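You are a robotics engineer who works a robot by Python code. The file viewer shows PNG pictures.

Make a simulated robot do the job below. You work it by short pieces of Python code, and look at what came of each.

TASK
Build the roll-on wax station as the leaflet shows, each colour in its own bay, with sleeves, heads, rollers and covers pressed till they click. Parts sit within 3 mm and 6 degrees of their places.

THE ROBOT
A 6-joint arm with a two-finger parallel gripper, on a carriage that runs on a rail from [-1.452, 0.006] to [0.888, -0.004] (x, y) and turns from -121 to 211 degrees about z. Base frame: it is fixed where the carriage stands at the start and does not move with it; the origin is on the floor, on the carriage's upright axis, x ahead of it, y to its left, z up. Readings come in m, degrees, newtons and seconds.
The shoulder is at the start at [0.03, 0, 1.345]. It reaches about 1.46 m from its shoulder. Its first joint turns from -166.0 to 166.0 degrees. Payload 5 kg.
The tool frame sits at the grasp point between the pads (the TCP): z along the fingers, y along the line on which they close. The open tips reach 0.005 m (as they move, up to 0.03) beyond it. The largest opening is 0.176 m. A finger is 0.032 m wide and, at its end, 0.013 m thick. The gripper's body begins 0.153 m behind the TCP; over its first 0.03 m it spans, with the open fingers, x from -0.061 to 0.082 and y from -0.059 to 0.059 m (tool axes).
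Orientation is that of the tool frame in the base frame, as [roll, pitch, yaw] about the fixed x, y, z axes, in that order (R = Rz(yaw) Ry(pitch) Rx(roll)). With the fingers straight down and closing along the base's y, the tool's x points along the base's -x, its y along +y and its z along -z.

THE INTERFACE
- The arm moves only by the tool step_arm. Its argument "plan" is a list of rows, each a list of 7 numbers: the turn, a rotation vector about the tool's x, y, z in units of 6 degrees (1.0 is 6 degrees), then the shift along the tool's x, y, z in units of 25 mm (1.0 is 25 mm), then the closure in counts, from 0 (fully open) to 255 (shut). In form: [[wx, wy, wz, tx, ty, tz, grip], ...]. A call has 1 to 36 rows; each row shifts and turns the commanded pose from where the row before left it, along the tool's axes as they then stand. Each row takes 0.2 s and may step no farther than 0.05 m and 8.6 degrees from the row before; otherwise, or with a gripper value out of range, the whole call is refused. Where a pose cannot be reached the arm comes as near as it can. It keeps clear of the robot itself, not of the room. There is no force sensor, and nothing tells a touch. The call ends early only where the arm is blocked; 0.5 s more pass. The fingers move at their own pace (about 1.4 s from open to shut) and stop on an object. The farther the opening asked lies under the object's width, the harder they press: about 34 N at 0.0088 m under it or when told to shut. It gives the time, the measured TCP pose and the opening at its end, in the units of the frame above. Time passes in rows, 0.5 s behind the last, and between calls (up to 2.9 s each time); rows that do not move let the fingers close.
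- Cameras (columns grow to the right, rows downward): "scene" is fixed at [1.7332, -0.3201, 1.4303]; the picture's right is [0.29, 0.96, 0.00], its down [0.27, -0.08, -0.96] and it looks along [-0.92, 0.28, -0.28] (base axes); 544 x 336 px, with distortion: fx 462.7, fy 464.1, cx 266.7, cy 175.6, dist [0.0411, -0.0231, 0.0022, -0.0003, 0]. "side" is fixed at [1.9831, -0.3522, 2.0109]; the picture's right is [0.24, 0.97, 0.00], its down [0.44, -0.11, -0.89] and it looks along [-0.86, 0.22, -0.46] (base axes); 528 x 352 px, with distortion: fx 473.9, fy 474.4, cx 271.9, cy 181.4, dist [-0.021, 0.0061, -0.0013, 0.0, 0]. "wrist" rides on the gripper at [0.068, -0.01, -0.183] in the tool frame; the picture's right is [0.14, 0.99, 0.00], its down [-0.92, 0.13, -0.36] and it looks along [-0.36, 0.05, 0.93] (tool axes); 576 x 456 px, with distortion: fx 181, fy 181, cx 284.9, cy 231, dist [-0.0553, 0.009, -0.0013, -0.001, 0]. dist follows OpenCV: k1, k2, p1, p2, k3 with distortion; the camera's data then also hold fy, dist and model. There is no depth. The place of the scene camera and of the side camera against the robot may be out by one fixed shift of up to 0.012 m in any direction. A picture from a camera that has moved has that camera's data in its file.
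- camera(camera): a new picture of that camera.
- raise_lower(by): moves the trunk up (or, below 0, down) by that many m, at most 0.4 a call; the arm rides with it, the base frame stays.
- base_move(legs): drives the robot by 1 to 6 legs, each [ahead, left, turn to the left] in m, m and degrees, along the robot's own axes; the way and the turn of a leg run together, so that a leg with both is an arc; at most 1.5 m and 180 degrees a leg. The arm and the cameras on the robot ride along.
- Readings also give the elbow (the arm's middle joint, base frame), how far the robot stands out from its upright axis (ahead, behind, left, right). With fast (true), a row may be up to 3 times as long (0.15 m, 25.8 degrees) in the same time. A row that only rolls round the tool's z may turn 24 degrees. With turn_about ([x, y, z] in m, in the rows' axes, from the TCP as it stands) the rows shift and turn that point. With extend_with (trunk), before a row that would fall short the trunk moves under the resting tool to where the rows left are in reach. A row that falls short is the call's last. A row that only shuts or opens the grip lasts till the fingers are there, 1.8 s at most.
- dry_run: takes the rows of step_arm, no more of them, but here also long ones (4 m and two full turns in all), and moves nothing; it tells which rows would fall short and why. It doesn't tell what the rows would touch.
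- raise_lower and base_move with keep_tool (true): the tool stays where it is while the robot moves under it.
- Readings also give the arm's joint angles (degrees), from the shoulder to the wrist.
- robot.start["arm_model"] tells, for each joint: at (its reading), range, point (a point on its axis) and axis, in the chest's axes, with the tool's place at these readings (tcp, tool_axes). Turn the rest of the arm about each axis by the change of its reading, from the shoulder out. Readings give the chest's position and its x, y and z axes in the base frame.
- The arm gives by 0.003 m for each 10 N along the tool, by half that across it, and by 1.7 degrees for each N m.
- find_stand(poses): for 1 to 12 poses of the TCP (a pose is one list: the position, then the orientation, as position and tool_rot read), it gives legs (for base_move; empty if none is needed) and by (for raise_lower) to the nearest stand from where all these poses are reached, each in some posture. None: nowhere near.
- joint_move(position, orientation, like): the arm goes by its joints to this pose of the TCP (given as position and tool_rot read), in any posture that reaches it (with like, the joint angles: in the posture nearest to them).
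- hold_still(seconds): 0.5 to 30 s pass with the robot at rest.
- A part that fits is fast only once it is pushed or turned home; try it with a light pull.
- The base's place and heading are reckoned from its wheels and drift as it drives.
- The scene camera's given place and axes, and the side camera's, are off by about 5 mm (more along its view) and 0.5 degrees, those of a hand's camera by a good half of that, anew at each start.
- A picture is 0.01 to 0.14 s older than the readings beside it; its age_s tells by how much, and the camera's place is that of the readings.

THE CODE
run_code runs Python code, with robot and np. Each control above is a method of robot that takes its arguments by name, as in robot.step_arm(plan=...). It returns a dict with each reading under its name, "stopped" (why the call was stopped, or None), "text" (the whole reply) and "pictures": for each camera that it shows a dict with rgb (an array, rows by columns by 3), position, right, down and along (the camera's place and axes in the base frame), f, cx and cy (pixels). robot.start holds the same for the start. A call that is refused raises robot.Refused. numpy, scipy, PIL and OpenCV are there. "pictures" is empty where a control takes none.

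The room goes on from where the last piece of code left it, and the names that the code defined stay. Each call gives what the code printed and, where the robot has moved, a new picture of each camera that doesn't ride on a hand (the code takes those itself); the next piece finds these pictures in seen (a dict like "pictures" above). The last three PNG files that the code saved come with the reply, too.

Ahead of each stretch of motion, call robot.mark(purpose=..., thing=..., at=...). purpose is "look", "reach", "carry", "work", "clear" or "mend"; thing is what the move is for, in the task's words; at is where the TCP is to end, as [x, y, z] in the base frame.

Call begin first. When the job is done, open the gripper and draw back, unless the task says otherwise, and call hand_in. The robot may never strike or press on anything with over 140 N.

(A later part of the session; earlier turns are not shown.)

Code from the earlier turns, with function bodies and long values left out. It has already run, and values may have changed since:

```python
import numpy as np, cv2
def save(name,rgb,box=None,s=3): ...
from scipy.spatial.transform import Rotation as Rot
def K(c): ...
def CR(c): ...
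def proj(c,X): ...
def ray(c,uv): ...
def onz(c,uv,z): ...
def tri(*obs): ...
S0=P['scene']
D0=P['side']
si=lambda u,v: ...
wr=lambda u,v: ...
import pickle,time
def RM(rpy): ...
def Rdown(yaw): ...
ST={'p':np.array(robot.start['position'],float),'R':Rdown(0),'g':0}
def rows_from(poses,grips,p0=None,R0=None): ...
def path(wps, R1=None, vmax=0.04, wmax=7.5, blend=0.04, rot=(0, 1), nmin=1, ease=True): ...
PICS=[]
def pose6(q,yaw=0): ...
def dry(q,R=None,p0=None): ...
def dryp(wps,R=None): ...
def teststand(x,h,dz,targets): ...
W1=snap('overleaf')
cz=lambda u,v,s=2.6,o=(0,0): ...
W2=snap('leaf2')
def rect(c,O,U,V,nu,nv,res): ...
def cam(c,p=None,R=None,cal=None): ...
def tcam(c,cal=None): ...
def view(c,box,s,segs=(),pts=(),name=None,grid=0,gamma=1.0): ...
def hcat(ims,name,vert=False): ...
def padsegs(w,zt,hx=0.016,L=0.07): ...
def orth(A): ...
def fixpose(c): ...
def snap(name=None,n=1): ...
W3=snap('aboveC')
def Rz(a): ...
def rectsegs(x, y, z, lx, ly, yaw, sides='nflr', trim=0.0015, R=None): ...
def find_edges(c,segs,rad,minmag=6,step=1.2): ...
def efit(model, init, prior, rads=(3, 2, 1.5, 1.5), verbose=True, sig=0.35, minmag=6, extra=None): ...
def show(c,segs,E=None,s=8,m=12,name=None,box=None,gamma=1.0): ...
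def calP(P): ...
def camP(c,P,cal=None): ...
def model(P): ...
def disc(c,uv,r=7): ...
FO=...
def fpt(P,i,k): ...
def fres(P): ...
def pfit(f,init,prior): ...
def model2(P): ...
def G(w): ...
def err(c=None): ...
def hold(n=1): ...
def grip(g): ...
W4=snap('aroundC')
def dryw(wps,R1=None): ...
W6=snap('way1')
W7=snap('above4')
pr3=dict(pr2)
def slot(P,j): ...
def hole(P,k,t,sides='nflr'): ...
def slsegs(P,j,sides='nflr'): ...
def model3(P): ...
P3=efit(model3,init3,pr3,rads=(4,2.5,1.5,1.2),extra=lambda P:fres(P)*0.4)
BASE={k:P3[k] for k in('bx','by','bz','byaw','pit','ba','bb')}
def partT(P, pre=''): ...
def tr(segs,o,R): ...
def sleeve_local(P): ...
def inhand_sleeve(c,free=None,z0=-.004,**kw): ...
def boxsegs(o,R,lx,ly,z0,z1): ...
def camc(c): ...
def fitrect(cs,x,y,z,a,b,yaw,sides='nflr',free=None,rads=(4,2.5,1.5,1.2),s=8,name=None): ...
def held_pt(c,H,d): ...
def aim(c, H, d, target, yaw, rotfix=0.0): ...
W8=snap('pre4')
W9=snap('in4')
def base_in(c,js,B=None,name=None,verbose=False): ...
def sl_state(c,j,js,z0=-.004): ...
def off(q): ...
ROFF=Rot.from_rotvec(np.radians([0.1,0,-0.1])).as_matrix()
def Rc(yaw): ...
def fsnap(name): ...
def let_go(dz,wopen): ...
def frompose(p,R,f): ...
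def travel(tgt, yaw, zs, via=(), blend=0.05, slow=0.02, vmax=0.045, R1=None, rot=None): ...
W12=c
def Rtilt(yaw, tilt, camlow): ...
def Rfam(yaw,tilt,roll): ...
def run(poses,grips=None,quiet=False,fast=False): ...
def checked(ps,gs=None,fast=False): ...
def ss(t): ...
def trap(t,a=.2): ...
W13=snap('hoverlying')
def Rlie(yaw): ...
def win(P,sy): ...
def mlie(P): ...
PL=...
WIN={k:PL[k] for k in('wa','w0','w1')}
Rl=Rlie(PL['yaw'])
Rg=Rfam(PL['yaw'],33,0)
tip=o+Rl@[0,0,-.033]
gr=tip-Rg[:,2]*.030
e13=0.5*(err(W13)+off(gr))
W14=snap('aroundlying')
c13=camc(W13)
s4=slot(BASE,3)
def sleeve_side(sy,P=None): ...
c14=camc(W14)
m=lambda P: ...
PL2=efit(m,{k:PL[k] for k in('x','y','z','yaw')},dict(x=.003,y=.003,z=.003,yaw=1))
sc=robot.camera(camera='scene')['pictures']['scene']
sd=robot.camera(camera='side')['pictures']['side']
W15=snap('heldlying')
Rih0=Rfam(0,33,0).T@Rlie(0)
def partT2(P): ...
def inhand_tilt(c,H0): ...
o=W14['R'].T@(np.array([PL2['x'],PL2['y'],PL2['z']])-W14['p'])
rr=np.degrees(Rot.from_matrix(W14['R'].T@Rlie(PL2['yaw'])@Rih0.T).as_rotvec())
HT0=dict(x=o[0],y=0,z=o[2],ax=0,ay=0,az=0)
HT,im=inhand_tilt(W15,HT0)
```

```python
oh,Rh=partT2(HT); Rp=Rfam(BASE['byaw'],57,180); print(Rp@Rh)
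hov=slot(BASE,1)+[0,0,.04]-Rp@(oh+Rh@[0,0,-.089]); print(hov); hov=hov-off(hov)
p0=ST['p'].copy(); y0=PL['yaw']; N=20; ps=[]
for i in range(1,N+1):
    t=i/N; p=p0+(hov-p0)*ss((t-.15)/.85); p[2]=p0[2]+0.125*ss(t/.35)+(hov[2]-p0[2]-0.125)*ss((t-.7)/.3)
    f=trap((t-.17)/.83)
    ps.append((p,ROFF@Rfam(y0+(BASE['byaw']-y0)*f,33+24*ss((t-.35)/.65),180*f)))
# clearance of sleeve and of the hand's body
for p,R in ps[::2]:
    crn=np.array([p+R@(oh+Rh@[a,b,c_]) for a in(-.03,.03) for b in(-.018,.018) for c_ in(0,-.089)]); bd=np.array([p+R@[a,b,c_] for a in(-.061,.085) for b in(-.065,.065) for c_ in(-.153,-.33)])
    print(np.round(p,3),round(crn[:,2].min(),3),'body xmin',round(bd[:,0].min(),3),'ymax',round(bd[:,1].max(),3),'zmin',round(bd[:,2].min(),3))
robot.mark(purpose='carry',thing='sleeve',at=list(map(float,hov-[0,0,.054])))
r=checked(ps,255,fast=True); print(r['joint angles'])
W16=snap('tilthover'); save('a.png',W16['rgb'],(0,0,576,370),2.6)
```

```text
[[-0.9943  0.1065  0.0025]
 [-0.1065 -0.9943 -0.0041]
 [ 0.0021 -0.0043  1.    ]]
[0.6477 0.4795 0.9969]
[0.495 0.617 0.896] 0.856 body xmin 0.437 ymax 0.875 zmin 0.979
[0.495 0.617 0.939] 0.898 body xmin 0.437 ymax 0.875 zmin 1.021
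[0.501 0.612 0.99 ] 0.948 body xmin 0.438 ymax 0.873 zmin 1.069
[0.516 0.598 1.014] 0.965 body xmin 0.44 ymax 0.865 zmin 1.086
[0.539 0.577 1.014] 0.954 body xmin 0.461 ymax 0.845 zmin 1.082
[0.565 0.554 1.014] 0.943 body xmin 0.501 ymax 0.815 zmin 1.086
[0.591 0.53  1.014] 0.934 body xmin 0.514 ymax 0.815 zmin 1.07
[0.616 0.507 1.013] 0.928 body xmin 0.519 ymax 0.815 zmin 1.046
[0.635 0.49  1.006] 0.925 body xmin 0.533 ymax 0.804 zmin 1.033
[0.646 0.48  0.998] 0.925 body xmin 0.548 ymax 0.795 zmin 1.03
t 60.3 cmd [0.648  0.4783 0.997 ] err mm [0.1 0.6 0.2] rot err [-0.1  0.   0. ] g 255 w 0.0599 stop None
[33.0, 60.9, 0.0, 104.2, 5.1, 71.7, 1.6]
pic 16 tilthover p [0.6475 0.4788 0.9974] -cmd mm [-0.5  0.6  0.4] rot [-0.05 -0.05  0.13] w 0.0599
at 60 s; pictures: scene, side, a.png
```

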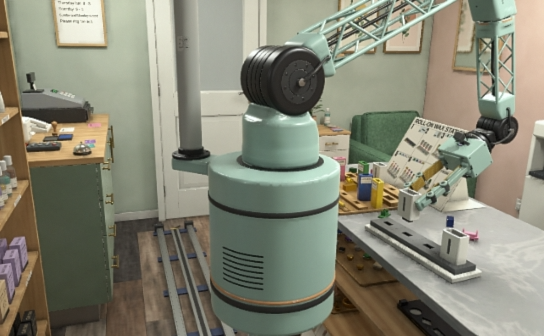

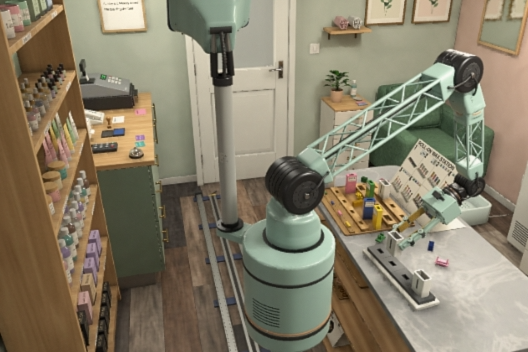

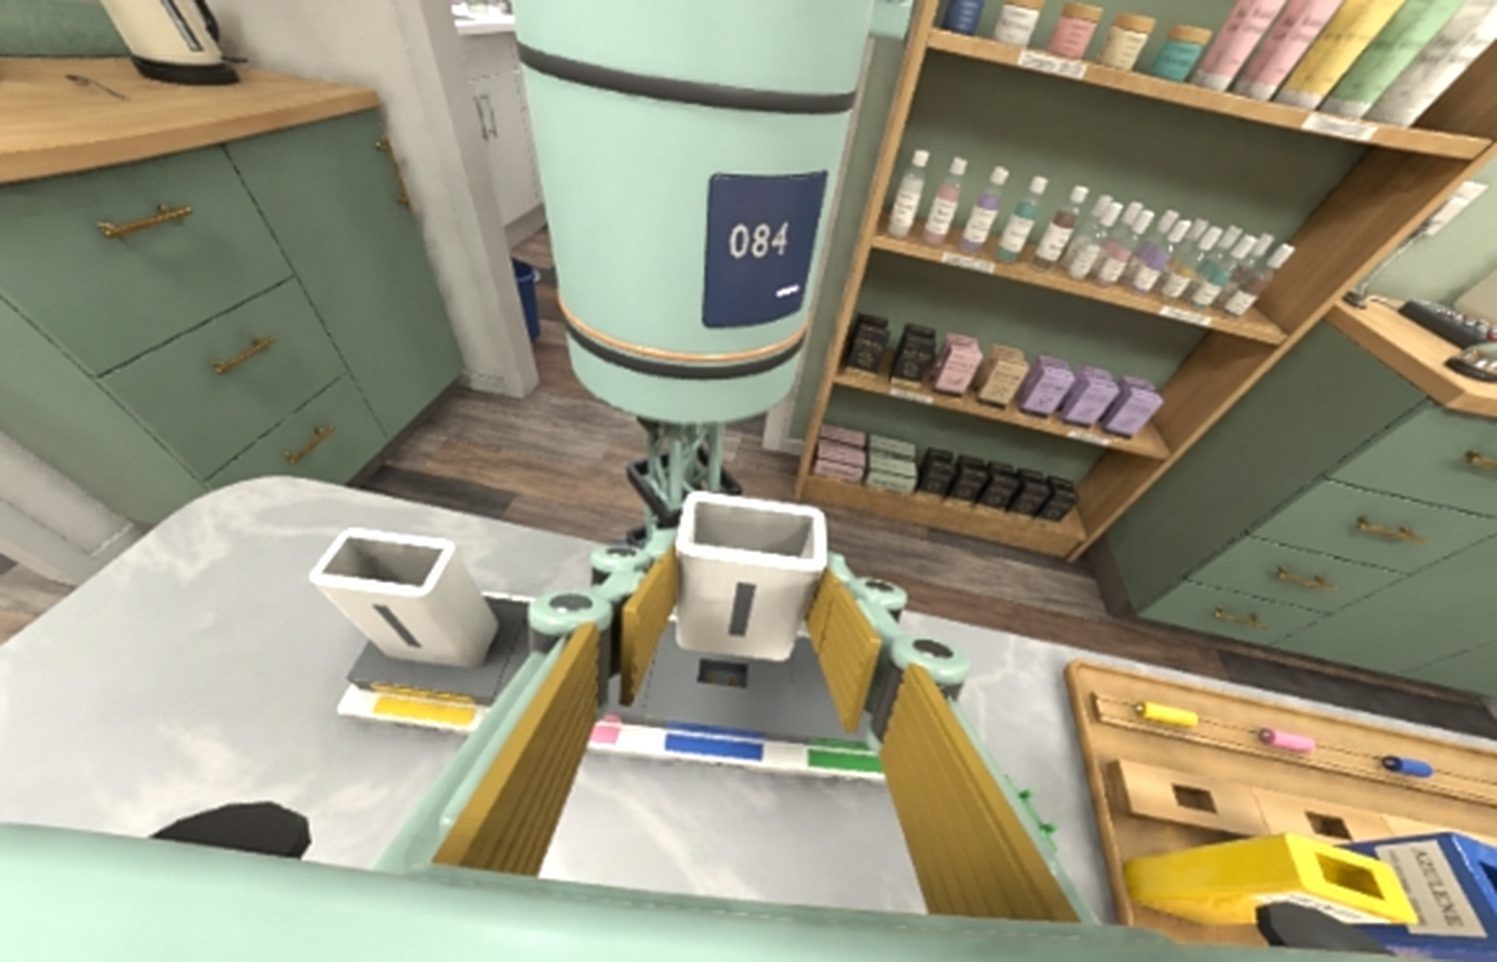

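```python
def Rz(a):
    a=np.radians(a); c_,s_=np.cos(a),np.sin(a); return np.array([[c_,-s_,0],[s_,c_,0],[0,0,1.]])
def tob(X,B=None):
    B=B or BASE; return (np.atleast_2d(X)-[B['bx'],B['by'],B['bz']])@Rz(B['byaw'])
c16=camc(W16); c6=camc(W6); c7=camc(W7)
for nm,ob in [('blue lab +u,+v',[(c16,cz(665,749)),(c7,cz(867,296))]),('blue lab -u,+v',[(c16,cz(762,761)),(c7,cz(887,178))]),('green',[(c16,cz(808,768)),(c6,cz(703,458))]),('plate corner',[(c16,cz(338,712)),(camc(W13),cz(1334,570))]),('grey corner',[(c16,cz(347,678)),(camc(W13),cz(1320,603))])]:
    X,e=tri(*ob); print(nm,tob(X),e)
print(tob(onz(c7,[cz(744,101),cz(876,123),cz(703,455),cz(813,468)],.8847)))
print(tob(onz(c6,[cz(595,342),cz(688,349)],.8847)))
hcat([view(W7,(255,0,365,215),4,grid=10),view(W6,(210,115,290,230),7,grid=10)],'a.png'); view(W16,(110,190,350,310),6,name='b.png',grid=10)
```

```text
blue lab +u,+v [[ 0.119   0.0492 -0.0116]] [array([ 0.1, -0. ]), array([0. , 0.1])]
blue lab -u,+v [[ 0.0597  0.0484 -0.0153]] [array([ 0.3, -0.2]), array([0.1, 0.5])]
green [[ 0.0313  0.0488 -0.0182]] [array([-0.2, -0.3]), array([ 0.2, -0.1])]
plate corner [[ 0.3194  0.0496 -0.02  ]] [array([ 0.2, -0.1]), array([ 0.2, -0. ])]
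grey corner [[ 0.3143  0.0333 -0.0051]] [array([ 0.1, -0. ]), array([ 0.1, -0. ])]
[[ 0.0444 -0.0341 -0.    ]
 [ 0.0434  0.0343 -0.    ]
 [ 0.2214 -0.0345 -0.    ]
 [ 0.2193  0.0346 -0.    ]]
[[-0.0425 -0.0326 -0.    ]
 [-0.044   0.0336 -0.    ]]
at 60 s; pictures: a.png, b.png
```

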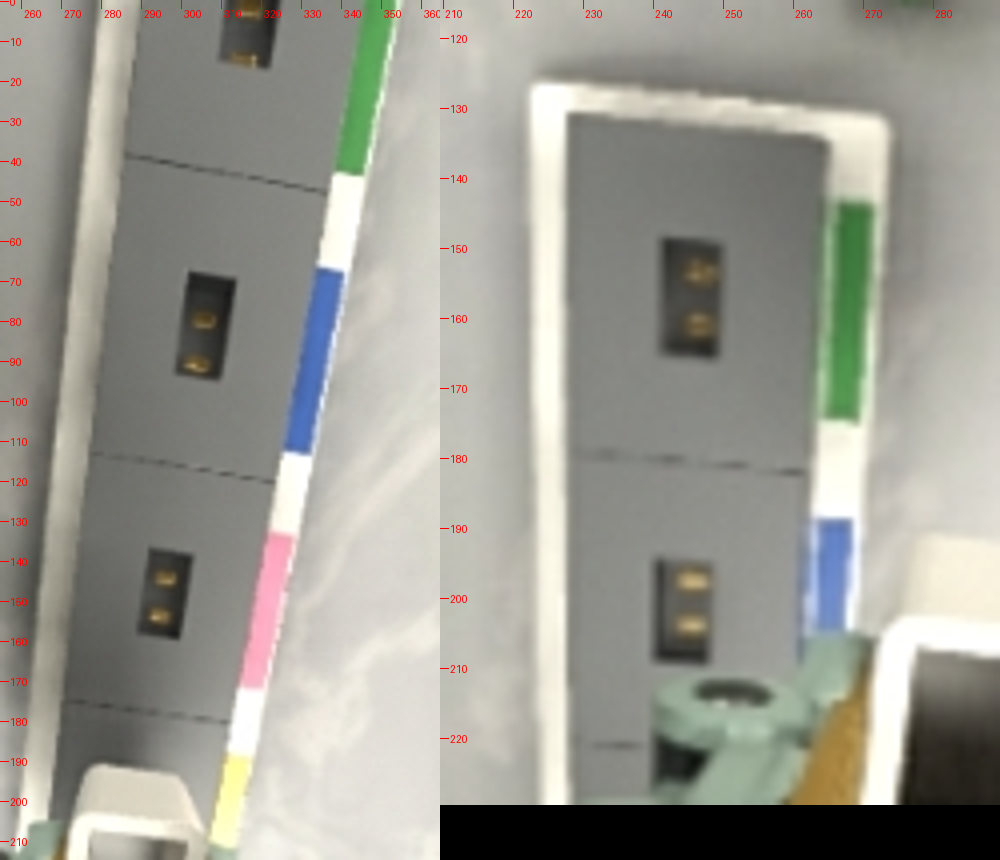

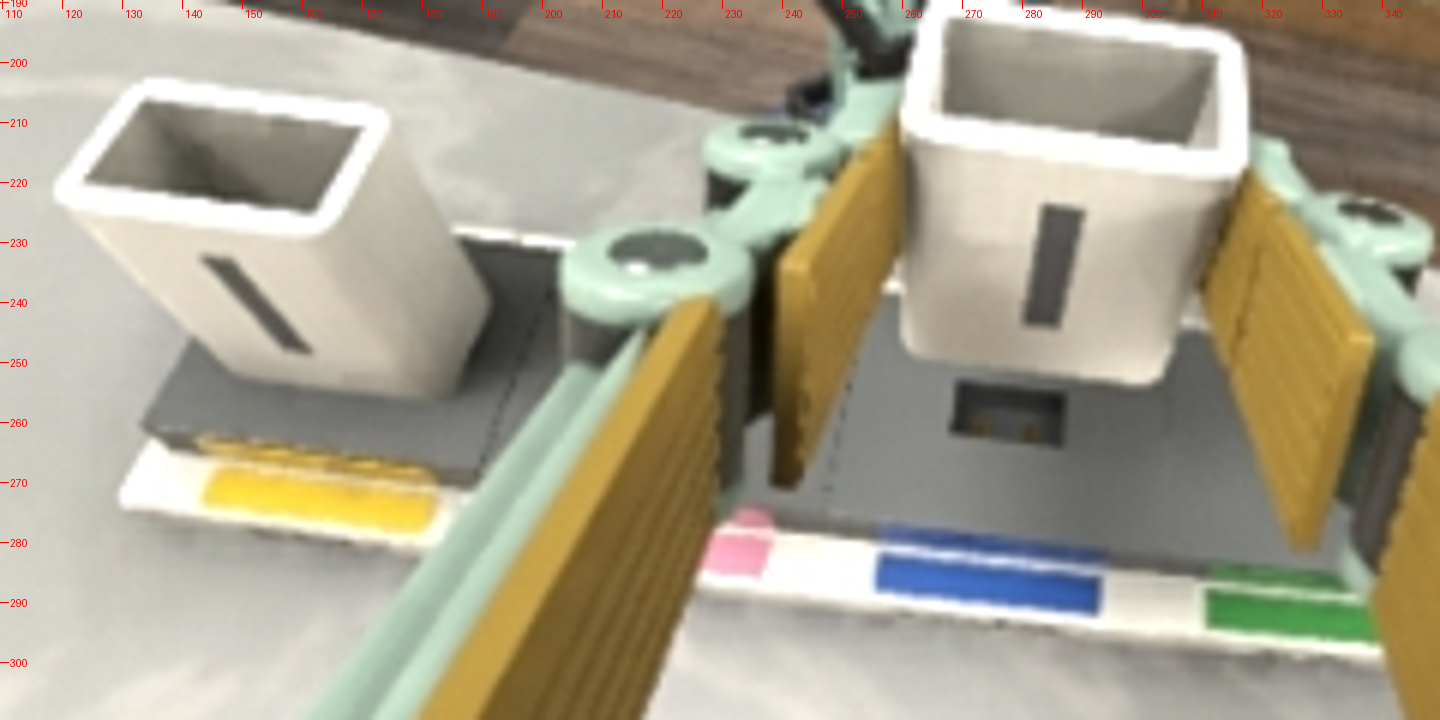

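```python
def btr(P,segs): return tr(segs,np.array([P['bx'],P['by'],P['bz']]),Rz(P['byaw']))
def label(P,j,sides='nfr'): return btr(P,rectsegs(P['pit']*j,P['lv']-.005,-P['lz'],P['la'],.010,0,sides,trim=.001))
def gside(P,sv,u0,u1): return btr(P,[((u0,sv*P['gw'],0),(u1,sv*P['gw'],0))])
def gend(P): return btr(P,[((-P['pit']/2,-.028,0),(-P['pit']/2,.028,0))])
def seated(P,j,top='nflr',w=0,bottom=0):
    o=np.array([P['pit']*j,0,P['H']]); s=rectsegs(0,0,0,P['sia'],P['sib'],0,top)
    if w: s+=win(P,w)
    if bottom: s+=[((-.022,bottom*.018,-P['H']),(.022,bottom*.018,-P['H']))]
    return btr(P,tr(s,o,np.eye(3)))
def camQ(c,P):
    d=camP(c,P); d['f']=d['fy']=P.get('f',181.); return d
def model4(P):
    o=[(camQ(W,P),s) for W,(c,s) in zip((W1,W2,W3,W4,W6,W7),model3(P))]
    o[4][1].extend(label(P,0)+label(P,1,'n')+gside(P,-1,-.04,.12)+gend(P))
    l7=lambda:label(P,1)+label(P,2)+label(P,3,'n')+gside(P,-1,.05,.2)+gside(P,1,.05,.2)
    o[5][1].extend(l7())
    for W in (W8,W9): o.append((camQ(W,P),slsegs(P,1)+slsegs(P,2)+l7()))
    o.append((camQ(W12,P),hole(P,'sh4','sh')+hole(P,'ch4','ch')+hole(P,'sh3','sh','flr')+hole(P,'ch3','ch','flr')+slsegs(P,0)))
    for W in (W13,W14): o.append((camQ(W,P),hole(P,'sh4','sh')+hole(P,'ch4','ch')+hole(P,'sh3','sh')+hole(P,'ch3','ch')+slsegs(P,2)+label(P,2)+label(P,3)+seated(P,3,'',1,1)))
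    o.append((camQ(W16,P),slsegs(P,1)+label(P,1)+label(P,3)+label(P,0,'f')+seated(P,3,'nflr',1,1)+hole(P,'hh4','hh')))
    return o
init4={k:v for k,v in P3.items() if k!='_E'}; pr4={k:v for k,v in pr3.items() if not k.startswith('_') and k not in('soa','sob')}
for k in list(init4):
    if k.startswith('_'): init4[k]=0
for i in (1,2,3,4,6,7,8,9,12,13,14,16):
    for k in range(3): init4[f'_p{i}{k}']=0; pr4[f'_p{i}{k}']=.0009; init4[f'_r{i}{k}']=0; pr4[f'_r{i}{k}']=.08
init4.update(WIN); init4.update(lv=.0485,lz=.016,la=.06,gw=.0342,H=.076,sh3x=.2237,sh3y=.6744,hh4x=.3225,hh4y=.469,f=181.,tx=0,ty=0,tz=0,zt0=.005)
pr4.update(lv=.002,lz=.003,la=.002,gw=.001,H=.002,sh3x=.002,sh3y=.002,hh4x=.003,hh4y=.003,f=.5,w0=.001,w1=.001,wa=.0005)
def fres2(P):
    o=[]
    for i in FO:
        c=tcam(PICS[i],calP(P)); c['f']=c['fy']=P['f']
        for k,uv in FO[i].items(): o+=list((proj(c,fpt(P,i,k))[0]-uv)/(.25 if k[0]=='d' else .5))
    return np.array(o)
t0=time.time()
P4=efit(model4,init4,pr4,rads=(3.5,2,1.3),extra=lambda P:fres2(P)*0.3); print(time.time()-t0)
for i in (1,2,3,4,6,7,8,9,12,13,14,16): print(i,np.round([P4[f'_p{i}{k}']*1e3 for k in range(3)],1),np.round([P4[f'_r{i}{k}'] for k in range(3)],2),'true-cmd',np.round((PICS[i]['p']-PICS[i]['pc'])*1e3+[P4[f'_p{i}{k}']*1e3 for k in range(3)],1))
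M=model4(P4)
show(*M[-1],P4['_E'][-1],s=4,name='a.png'); show(*M[-2],P4['_E'][-2],s=3,name='b.png'); hcat([show(*M[k],P4['_E'][k],s=4) for k in (4,6)],'c.png')
```

```text
n 4338 med px 0.1 rx=0.2045(0.0541) ry=-0.1800(0.0609) rz=0.0452(0.0549) yaw=-0.2326(0.1172) sh1x=0.0252(0.0006) sh1y=0.6754(0.0005) sh4x=0.3254(0.0004) sh4y=0.6740(0.0004) ch1x=0.0250(0.0006) ch1y=0.6004(0.0005) hh1x=0.0244(0.0008) hh1y=0.4700(0.0010) hh2x=0.1245(0.0006) hh2y=0.4695(0.0009) hh3x=0.2247(0.0006) hh3y=0.4691(0.0009) Bx=0.1255(0.0005) By=0.6753(0.0004) Cx=0.2252(0.0005) Cy=0.6748(0.0004) Gx=0.1252(0.0005) Gy=0.6000(0.0005) shz=0.8697(0.0008) sha=0.0329(0.0001) shb=0.0188(0.0001) chz=0.8738(0.0008) cha=0.0528(0.0001) chb=0.0267(0.0001) hhz=0.8673(0.0013) hha=0.0288(0.0002) hhb=0.0147(0.0001) siz=0.9460(0.0009) sia=0.0505(0.0002) sib=0.0244(0.0001) giz=0.9560(0.0011) gia=0.0265(0.0002) gib=0.0126(0.0001) tx=-0.0002(0.0005) ty=-0.0005(0.0003) tz=0.0029(0.0008) dw=0.0044(0.0008) hx=0.0157(0.0003) th=0.0041(0.0005) L=0.0931(0.0009) dx=0.0168(0.0006) dy=0.0160(0.0009) dz=0.0469(0.0017) zt0=0.0049(0.0005) zt2=0.0294(0.0010) zt3=0.0298(0.0010) bx=0.5641(0.0004) by=0.4488(0.0004) bz=0.8837(0.0008) byaw=6.1646(0.0668) pit=0.0881(0.0001) ba=0.0309(0.0001) bb=0.0169(0.0001) ch4x=0.3252(0.0004) ch4y=0.5990(0.0004) ch3x=0.2251(0.0005) ch3y=0.5995(0.0004) lv=0.0477(0.0001) lz=0.0158(0.0002) la=0.0600(0.0002) gw=0.0350(0.0001) H=0.0748(0.0003) sh3x=0.2252(0.0005) sh3y=0.6745(0.0004) hh4x=0.3228(0.0016) hh4y=0.4689(0.0008) f=181.0718(0.3141) w0=0.0129(0.0004) w1=0.0551(0.0005) wa=0.0077(0.0002)
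78.73364019393921
1 [-1.   0.4  0.4] [ 0.08  0.04 -0.03] true-cmd [-1.4  0.8 -0.3]
2 [ 1.1 -0.5 -0.1] [ 0.   -0.01  0.02] true-cmd [-1.1 -0.8 -1. ]
3 [ 0.7  0.8 -0.1] [-0.01 -0.02  0.03] true-cmd [-0.8  0.1 -1.6]
4 [-0.2  0.2 -0.7] [-0.05 -0.05 -0.02] true-cmd [-1.9  0.8 -2.2]
6 [0.1 0.8 1.2] [ 0.02  0.04 -0.02] true-cmd [-0.2  0.4  1.5]
7 [-0.   0.6  0.6] [ 0.01  0.03 -0.02] true-cmd [-0.2  3.3  1.6]
8 [-0.4 -0.1  0.8] [-0.01  0.02 -0.  ] true-cmd [-0.1  2.1  0.6]
9 [ 0.8 -0.5 -0.1] [-0.01 -0.01  0.02] true-cmd [-0.8  2.5  0.5]
12 [-1.  -0.6 -0.6] [ 0.01  0.02 -0.05] true-cmd [-1.1  0.6 -2.6]
13 [-0.  -0.3  1. ] [-0.02  0.06  0.07] true-cmd [-0.6  1.1 -0.9]
14 [-0.9 -0.8 -1.3] [-0.02  0.03  0.  ] true-cmd [-2.2  0.8  0.3]
16 [-0.2 -0.2 -0.8] [ 0.04 -0.03 -0.01] true-cmd [-0.7  0.4 -0.4]
at 60 s; pictures: a.png, b.png, c.png
```

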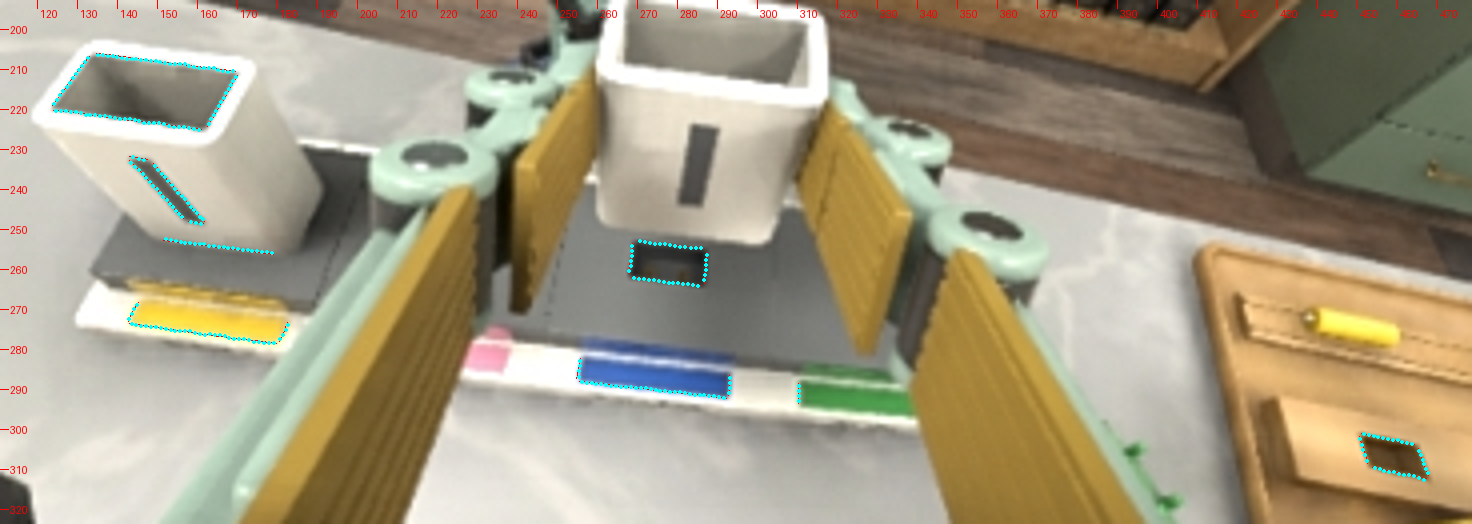

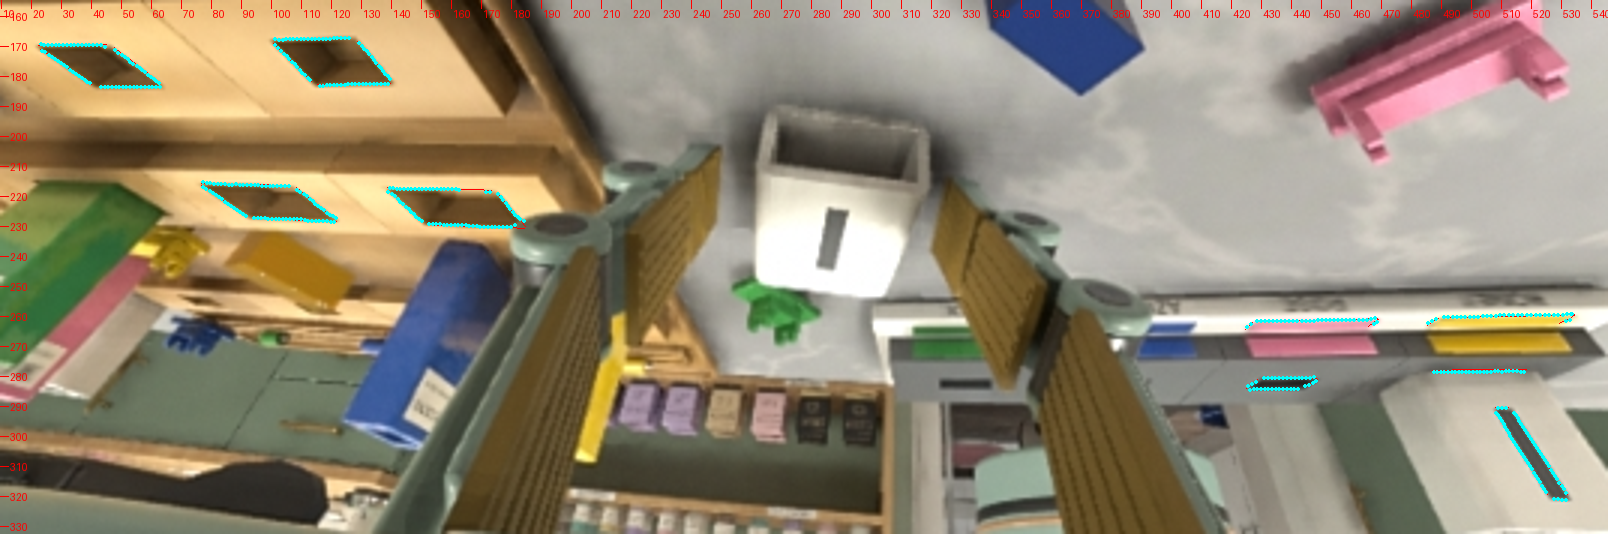

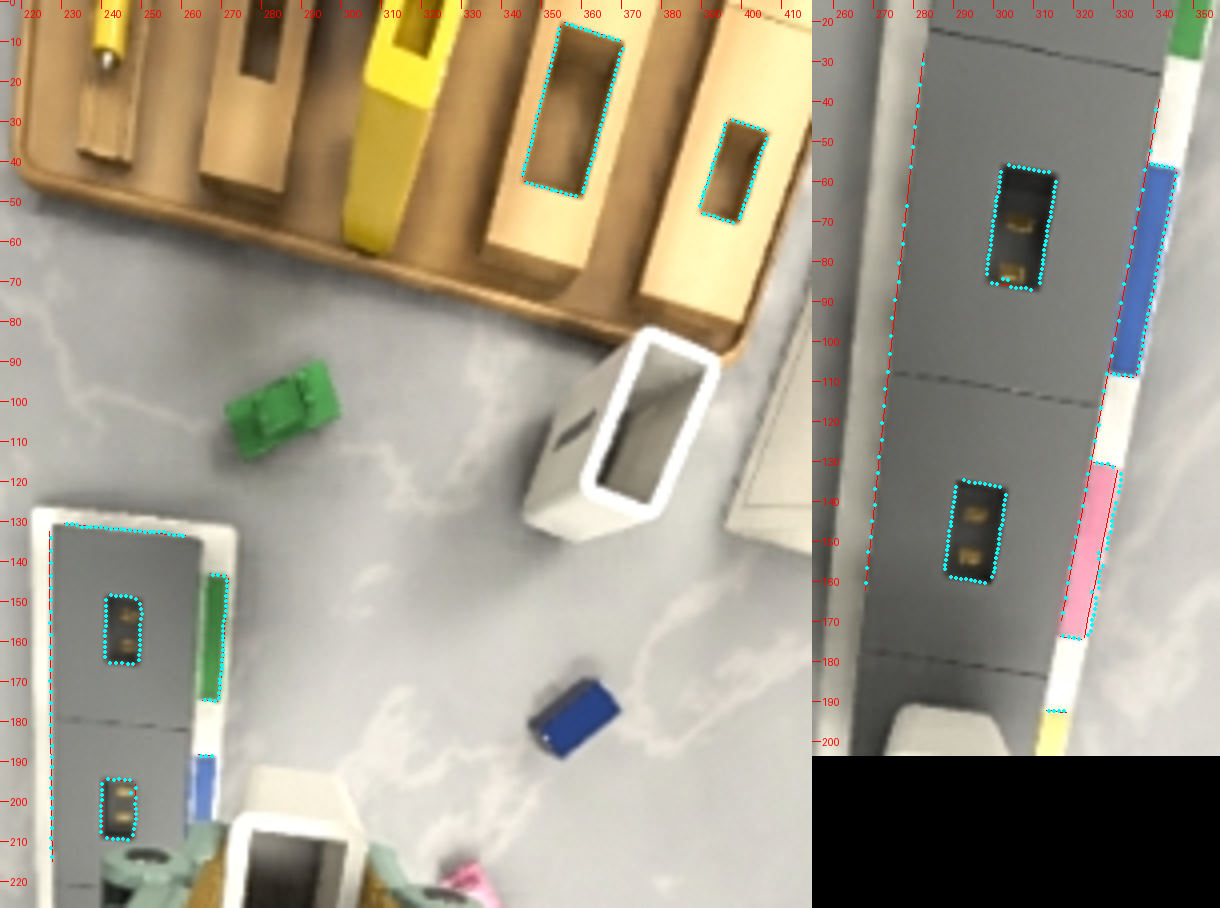

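```python
PM={k:v for k,v in P4.items() if not k.startswith('_')}; PM['f']=181.; CAL=calP(PM); BASE=PM; WIN={k:PM[k] for k in('wa','w0','w1')}; BY=PM['byaw']; UB=Rz(BY)
def locate(c,segs,name=None,s=4,rads=(3,1.5,1.2),sr=.08):
    c.setdefault('_f',np.asarray(c['rgb']).astype(np.float32))
    def pose(P): return c['p']+[P['x'],P['y'],P['z']],Rot.from_rotvec(np.radians([P['a'],P['b'],P['c']])).as_matrix()@c['R']
    m=lambda P:[(cam(c,*pose(P)),segs)]
    P=efit(m,dict.fromkeys('xyzabc',0.),dict(x=.001,y=.001,z=.001,a=sr,b=sr,c=sr),rads=rads)
    d=dict(c); d['p'],d['R']=pose(P); print('  located: true-cmd mm',np.round((d['p']-c['pc'])*1e3,2))
    if name: show(*m(P)[0],P['_E'][0],s=s,name=name)
    return d
def inhand_tilt(c,H0):
    sg=win(WIN,-1)+rectsegs(0,0,0,.0505,.0244,0,'nflr',trim=.003)+[((-.022,-.018,-.075),(.022,-.018,-.075))]
    m=lambda P:[(tcam(c),tr(sg,*partT2(P)))]
    P=efit(m,{k:H0[k] for k in('x','y','z','ax','ay','az')},dict(x=.001,y=.001,z=.002,ax=.15,ay=.15,az=.15)); return P,show(*m(P)[0],P['_E'][0],s=9)
def report(L,oR,d,target):
    o,R=oR; X=L['p']+L['R']@(o+R@[0,0,-d]); e=UB.T@(X-target); Rp=L['R']@R
    if Rp[0,0]<0: Rp=Rp@Rz(180)
    a=np.degrees(Rot.from_matrix(UB.T@Rp).as_rotvec()); print('  part - target (u,v,z) mm',np.round(e*1e3,2),'tilt/yaw deg',np.round(a,2)); return X,a
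def aim(L,oR,d,target,k=(0,0,1)):
    X,a=report(L,oR,d,target); dR=Rot.from_rotvec(-UB@np.radians(a*np.array(k))).as_matrix()
    newp=np.array(target)-dR@(X-L['p']); return L['pc']+(newp-L['p']),dR@L['Rc']
HT['z']+=.002
L=locate(W16,slsegs(PM,1)+label(PM,1)+label(PM,3)+label(PM,0,'f')+seated(PM,3,'nflr',1,1))
HT,im=inhand_tilt(W16,HT); im.save('b.png')
PLUG=.089
q,Q=aim(L,partT2(HT),PLUG,slot(PM,1)+[0,0,.004],(1,1,1))
checked(path([q],R1=Q,vmax=0.012))
W17=snap('tiltpre'); save('c.png',W17['rgb'],(80,150,420,340),4)
L=locate(W17,label(PM,1)+label(PM,3)+label(PM,0,'f')+seated(PM,3,'nflr',1,1),'a.png'); HT,im=inhand_tilt(W17,HT); report(L,partT2(HT),PLUG,slot(PM,1))
```

```text
n 263 med px 0.13 x=-0.0002(0.0002) y=-0.0002(0.0002) z=-0.0009(0.0003) a=0.0321(0.0698) b=-0.0262(0.0706) c=-0.0147(0.0495)
  located: true-cmd mm [-0.71  0.34 -0.49]
n 144 med px 0.1 x=0.0252(0.0002) y=-0.0001(0.0001) z=0.0115(0.0006) ax=-0.0461(0.1477) ay=-0.2718(0.1278) az=-0.1633(0.1295)
  part - target (u,v,z) mm [-2.31 -2.23 34.68] tilt/yaw deg [ 0.34  0.08 -0.  ]
t 61.5 cmd [0.6499 0.4812 0.9622] err mm [ 0.1 -1.3  0.1] rot err [-0.03 -0.24  0.  ] g 255 w 0.0599 stop None
pic 17 tiltpre p [0.6514 0.4809 0.9636] -cmd mm [ 1.5 -0.3  1.4] rot [ 0.04 -0.45  0.23] w 0.0599
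n 239 med px 0.09 x=-0.0017(0.0002) y=-0.0008(0.0002) z=-0.0013(0.0003) a=0.0226(0.0705) b=0.0459(0.0692) c=0.0104(0.0516)
  located: true-cmd mm [-0.12 -1.08  0.15]
n 144 med px 0.11 x=0.0255(0.0002) y=-0.0001(0.0001) z=0.0107(0.0006) ax=-0.0324(0.1477) ay=-0.1673(0.1284) az=-0.1744(0.1298)
  part - target (u,v,z) mm [ 0.9  -1.02  5.28] tilt/yaw deg [-0.06 -0.34  0.14]
at 61 s; pictures: scene, side, b.png, c.png, a.png
```

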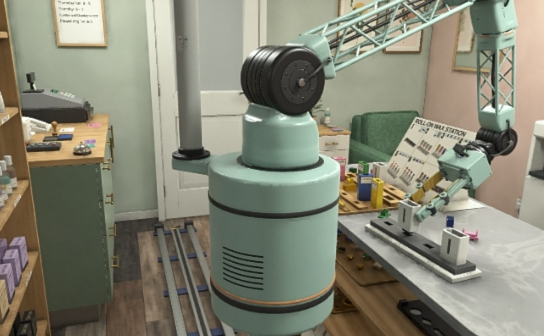

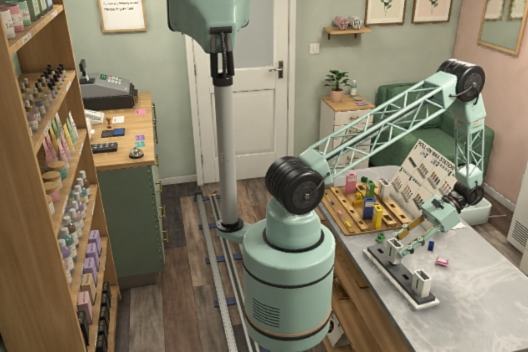

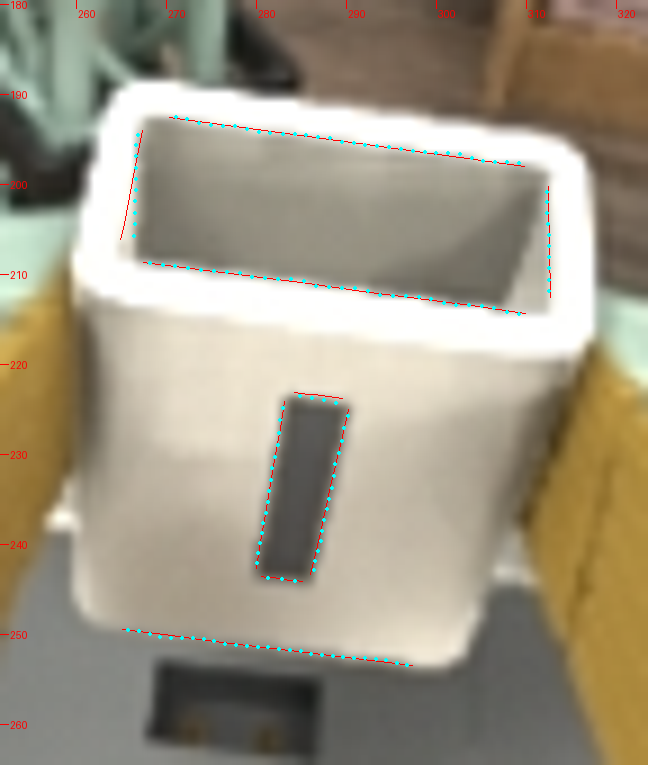

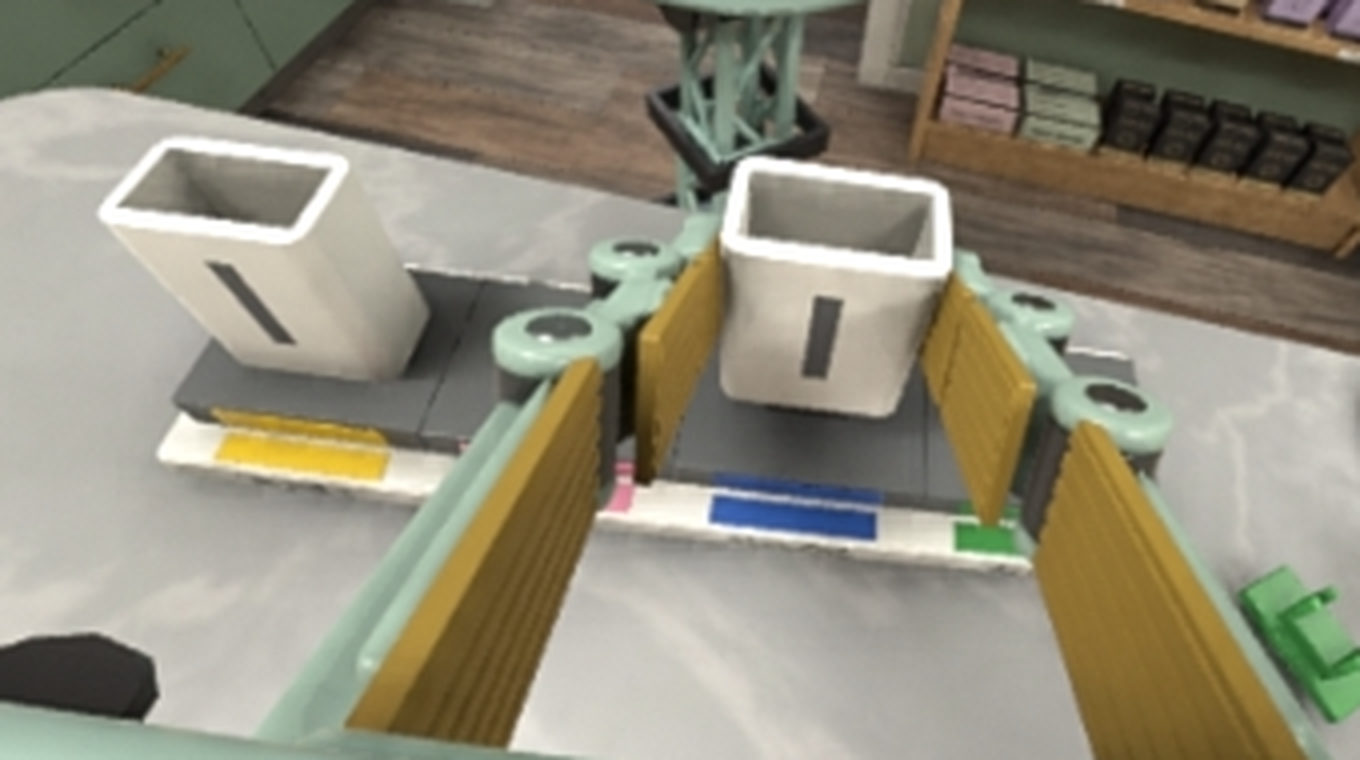

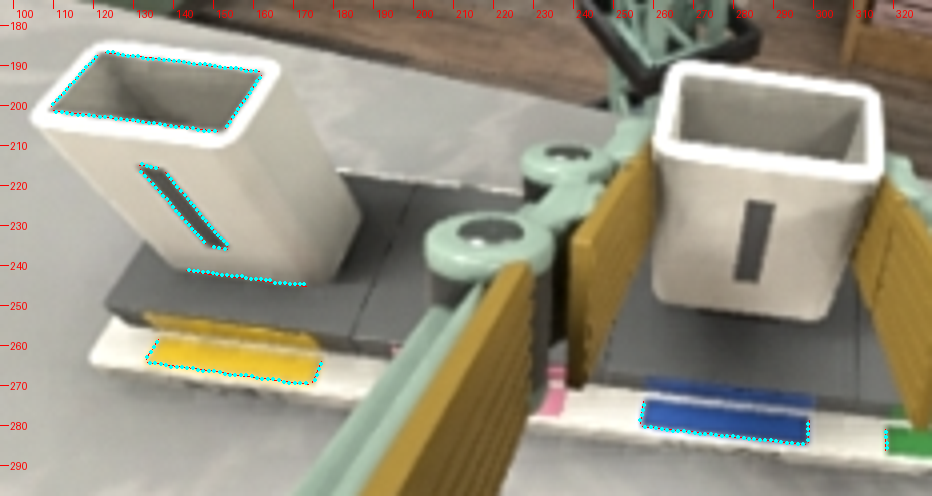

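```python
def bac(c): 
    d=camP(c,P4,CAL); return d
def ba_pose(c):
    i=c['i']; return c['p']+[P4[f'_p{i}{k}'] for k in range(3)],Rot.from_rotvec(np.radians([P4[f'_r{i}{k}'] for k in range(3)])).as_matrix()@c['R']
def mlie2(P):
    o=np.array([P['x'],P['y'],P['z']]); R=Rlie(P['yaw'])
    s=win(P,-1)+rectsegs(0,0,0,.0505,.0244,0,'l',trim=.003)+[((-.022,-.018,-.075),(.022,-.018,-.075))]+[((sx*.030,-.0135,-.006),(sx*.030,-.0135,-.07)) for sx in(-1,1)]
    return [(bac(W13),tr(s,o,R)),(bac(W14),tr(s,o,R)),(bac(W12),tr([win(P,-1)[2],((-.02,-.018,0),(.024,-.018,0))],o,R))]
PL3=efit(mlie2,{**WIN,**{k:PL[k] for k in('x','y','z','yaw')}},dict(x=.003,y=.003,z=.003,yaw=1,w0=.0005,w1=.0005,wa=.0003))
p14,R14=ba_pose(W14); o=R14.T@(np.array([PL3['x'],PL3['y'],PL3['z']])-p14); rr=np.degrees(Rot.from_matrix(R14.T@Rlie(PL3['yaw'])@Rih0.T).as_rotvec()); print('in hand at W14',o,rr,'table',PL3['z']-.018)
def rel(c,H0,pri):
    sg=win(PL3,-1)+rectsegs(0,0,0,.0505,.0244,0,'l',trim=.003)+[((-.022,-.018,-.075),(.022,-.018,-.075))]
    return efit(lambda P:[(tcam(c),tr(sg,*partT2(P)))],H0,pri)
for c in (W14,W15,W16,W17):
    c.setdefault('_f',np.asarray(c['rgb']).astype(np.float32))
    HT2=rel(c,dict(x=o[0],y=o[1] if c is W14 else 0,z=o[2],ax=0,ay=rr[1],az=0),dict(x=.001,y=.001,z=.0004,ay=.1,az=.1,ax=.1))
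report(L,partT2(HT2),PLUG,slot(PM,1))
```

```text
n 319 med px 0.17 x=0.4970(0.0002) y=0.6337(0.0002) z=0.8677(0.0002) yaw=-9.8143(0.2291) w0=0.0131(0.0003) w1=0.0549(0.0004) wa=0.0077(0.0002)
in hand at W14 [0.0257 0.0016 0.0094] [-0.4799  0.0258 -0.314 ] table 0.8497171258988584
n 94 med px 0.09 x=0.0255(0.0002) y=0.0021(0.0001) z=0.0095(0.0004) ay=0.0702(0.0882) az=-0.0189(0.0968) ax=0.0049(0.0994)
n 94 med px 0.09 x=0.0257(0.0002) y=-0.0001(0.0001) z=0.0095(0.0004) ay=0.0440(0.0882) az=-0.0220(0.0971) ax=0.0005(0.0994)
n 94 med px 0.09 x=0.0259(0.0002) y=-0.0000(0.0001) z=0.0095(0.0004) ay=0.0490(0.0884) az=-0.0135(0.0969) ax=-0.0009(0.0994)
n 94 med px 0.09 x=0.0258(0.0002) y=-0.0001(0.0001) z=0.0095(0.0004) ay=0.0759(0.0887) az=-0.0195(0.0971) ax=0.0000(0.0994)
  part - target (u,v,z) mm [ 1.12 -0.56  6.13] tilt/yaw deg [-0.3  -0.49  0.08]
at 61 s; pictures: none, as the robot has not moved
```

```python
HT=dict(HT2); HT['z']=.0098
q,Q=aim(L,partT2(HT),PLUG,slot(PM,1)+[0,0,.003],(0.5,0.5,1))
run([(q,Q),(q-[0,0,.001],Q)]+[(q-[0,0,d],Q) for d in (.004,.007,.009)])
W18=snap('tiltin'); F17=lambda:label(PM,1)+label(PM,3)+label(PM,0,'f')+seated(PM,3,'nflr',1,1)
L=locate(W18,F17()); pr_=dict(x=.001,y=.001,z=.0004,ay=.3,az=.1,ax=.1); W18.setdefault('_f',W18['rgb'].astype(np.float32)); H=rel(W18,HT,pr_); report(L,partT2(H),PLUG,slot(PM,1))
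save('c.png',W18['rgb'],(80,150,420,340),4)
```

```text
part - target (u,v,z) mm [ 1.12 -0.78  3.  ] tilt/yaw deg [-0.3  -0.49  0.08]
t 62.6 cmd [0.649  0.4817 0.9502] err mm [ 0.5 -1.   0.3] rot err [-0.19 -0.12  0.1 ] g 255 w 0.0599 stop None
pic 18 tiltin p [0.65   0.4821 0.9505] -cmd mm [0.9 0.4 0.3] rot [-0.3  -0.29  0.22] w 0.0599
n 244 med px 0.1 x=-0.0007(0.0002) y=-0.0006(0.0002) z=0.0002(0.0002) a=0.0413(0.0705) b=0.0387(0.0675) c=0.0300(0.0523)
  located: true-cmd mm [ 0.2  -0.19  0.47]
n 94 med px 0.07 x=0.0256(0.0002) y=-0.0001(0.0001) z=0.0098(0.0004) ay=0.1673(0.1586) az=-0.0401(0.0969) ax=0.0002(0.0994)
  part - target (u,v,z) mm [ 0.15  0.38 -5.68] tilt/yaw deg [-0.54 -0.04  0.02]
at 63 s; pictures: scene, side, c.png
```

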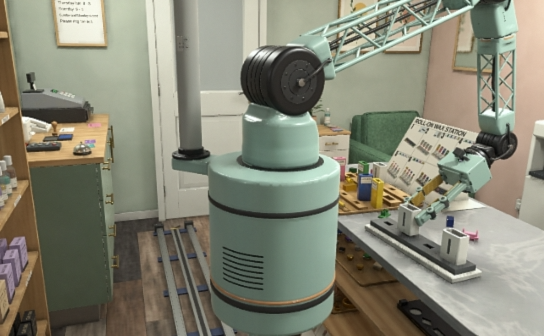

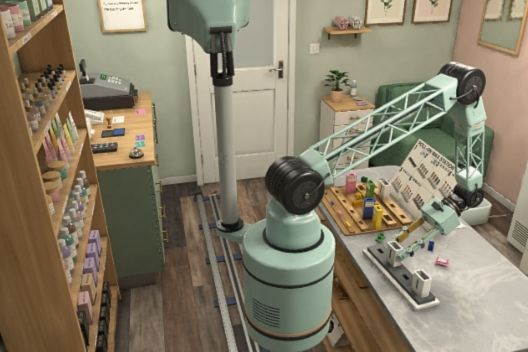

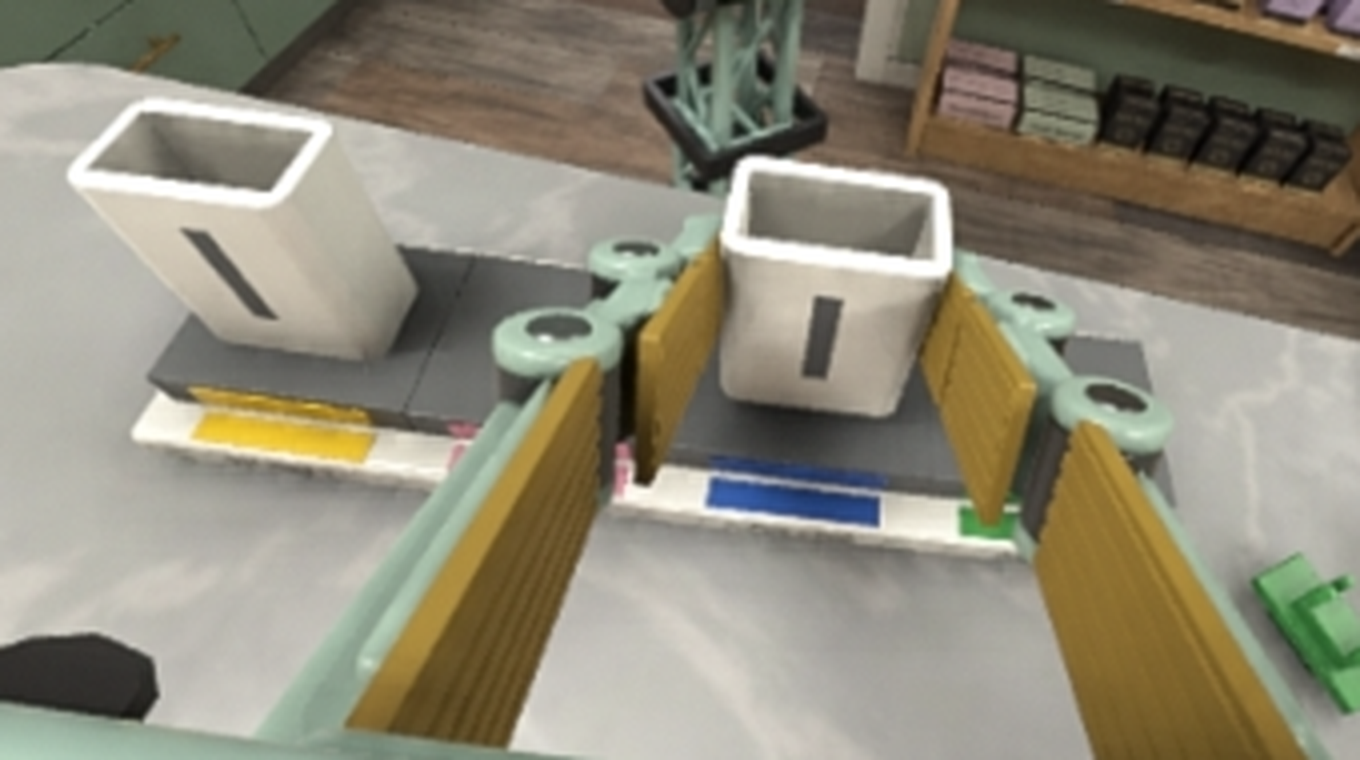

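```python
robot.mark(purpose='work',thing='sleeve',at=list(map(float,ST['p']-[0,0,.0083])))
q=ST['p'].copy(); Q=ST['R'].copy(); seatq=q-[0,0,.0083]; V=UB[:,1]; Z=np.array([0,0,1.])
run([(q-Z*.004,Q),(seatq,Q),(seatq-Z*.003-V*.001,Q),(seatq-Z*.006-V*.002,Q)])
c=snap('tiltpress'); L=locate(c,F17()); H=rel(c,HT,dict(x=.002,y=.001,z=.002,ay=1,az=.1,ax=.1)); report(L,partT2(H),PLUG,slot(PM,1))
run([(seatq-Z*.002-V*.0007,Q),(seatq+Z*.0025+V*.0007,Q)])
c=snap('tiltpull'); L=locate(c,F17()); H=rel(c,HT,dict(x=.002,y=.001,z=.002,ay=1,az=.1,ax=.1)); report(L,partT2(H),PLUG,slot(PM,1))
save('c.png',c['rgb'],(80,150,420,340),4)
```

```text
t 63.6 cmd [0.6492 0.4797 0.9359] err mm [-0.1  0.1  5.8] rot err [-0.07 -0.38  0.42] g 255 w 0.0599 stop None
pic 19 tiltpress p [0.6501 0.4814 0.9423] -cmd mm [0.9 1.7 6.4] rot [-0.12 -0.5   0.27] w 0.0599
n 249 med px 0.09 x=-0.0011(0.0002) y=-0.0011(0.0002) z=-0.0002(0.0002) a=0.0167(0.0700) b=0.0393(0.0666) c=0.0536(0.0515)
  located: true-cmd mm [-0.23  0.59  6.18]
n 94 med px 0.08 x=0.0258(0.0005) y=-0.0001(0.0002) z=0.0095(0.0017) ay=0.1999(0.3722) az=-0.0386(0.0970) ax=0.0012(0.0994)
  part - target (u,v,z) mm [  0.16  -0.55 -13.99] tilt/yaw deg [-0.45 -0.26  0.1 ]
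t 64.3 cmd [0.6489 0.4824 0.9444] err mm [ 0.3 -0.8 -1.5] rot err [-0.08 -0.27  0.05] g 255 w 0.0599 stop None
pic 20 tiltpull p [0.6487 0.4803 0.9418] -cmd mm [-0.3 -2.  -2.6] rot [-0.2  -0.39  0.24] w 0.0599
n 250 med px 0.09 x=0.0004(0.0002) y=-0.0000(0.0002) z=0.0004(0.0002) a=0.0291(0.0701) b=0.0135(0.0666) c=0.0841(0.0517)
  located: true-cmd mm [ 0.15 -2.03 -2.27]
n 94 med px 0.07 x=0.0259(0.0005) y=-0.0001(0.0002) z=0.0096(0.0017) ay=0.1498(0.3719) az=-0.0380(0.0969) ax=0.0005(0.0994)
  part - target (u,v,z) mm [  0.11  -0.61 -13.94] tilt/yaw deg [-0.46 -0.17  0.1 ]
at 64 s; pictures: scene, side, c.png
```

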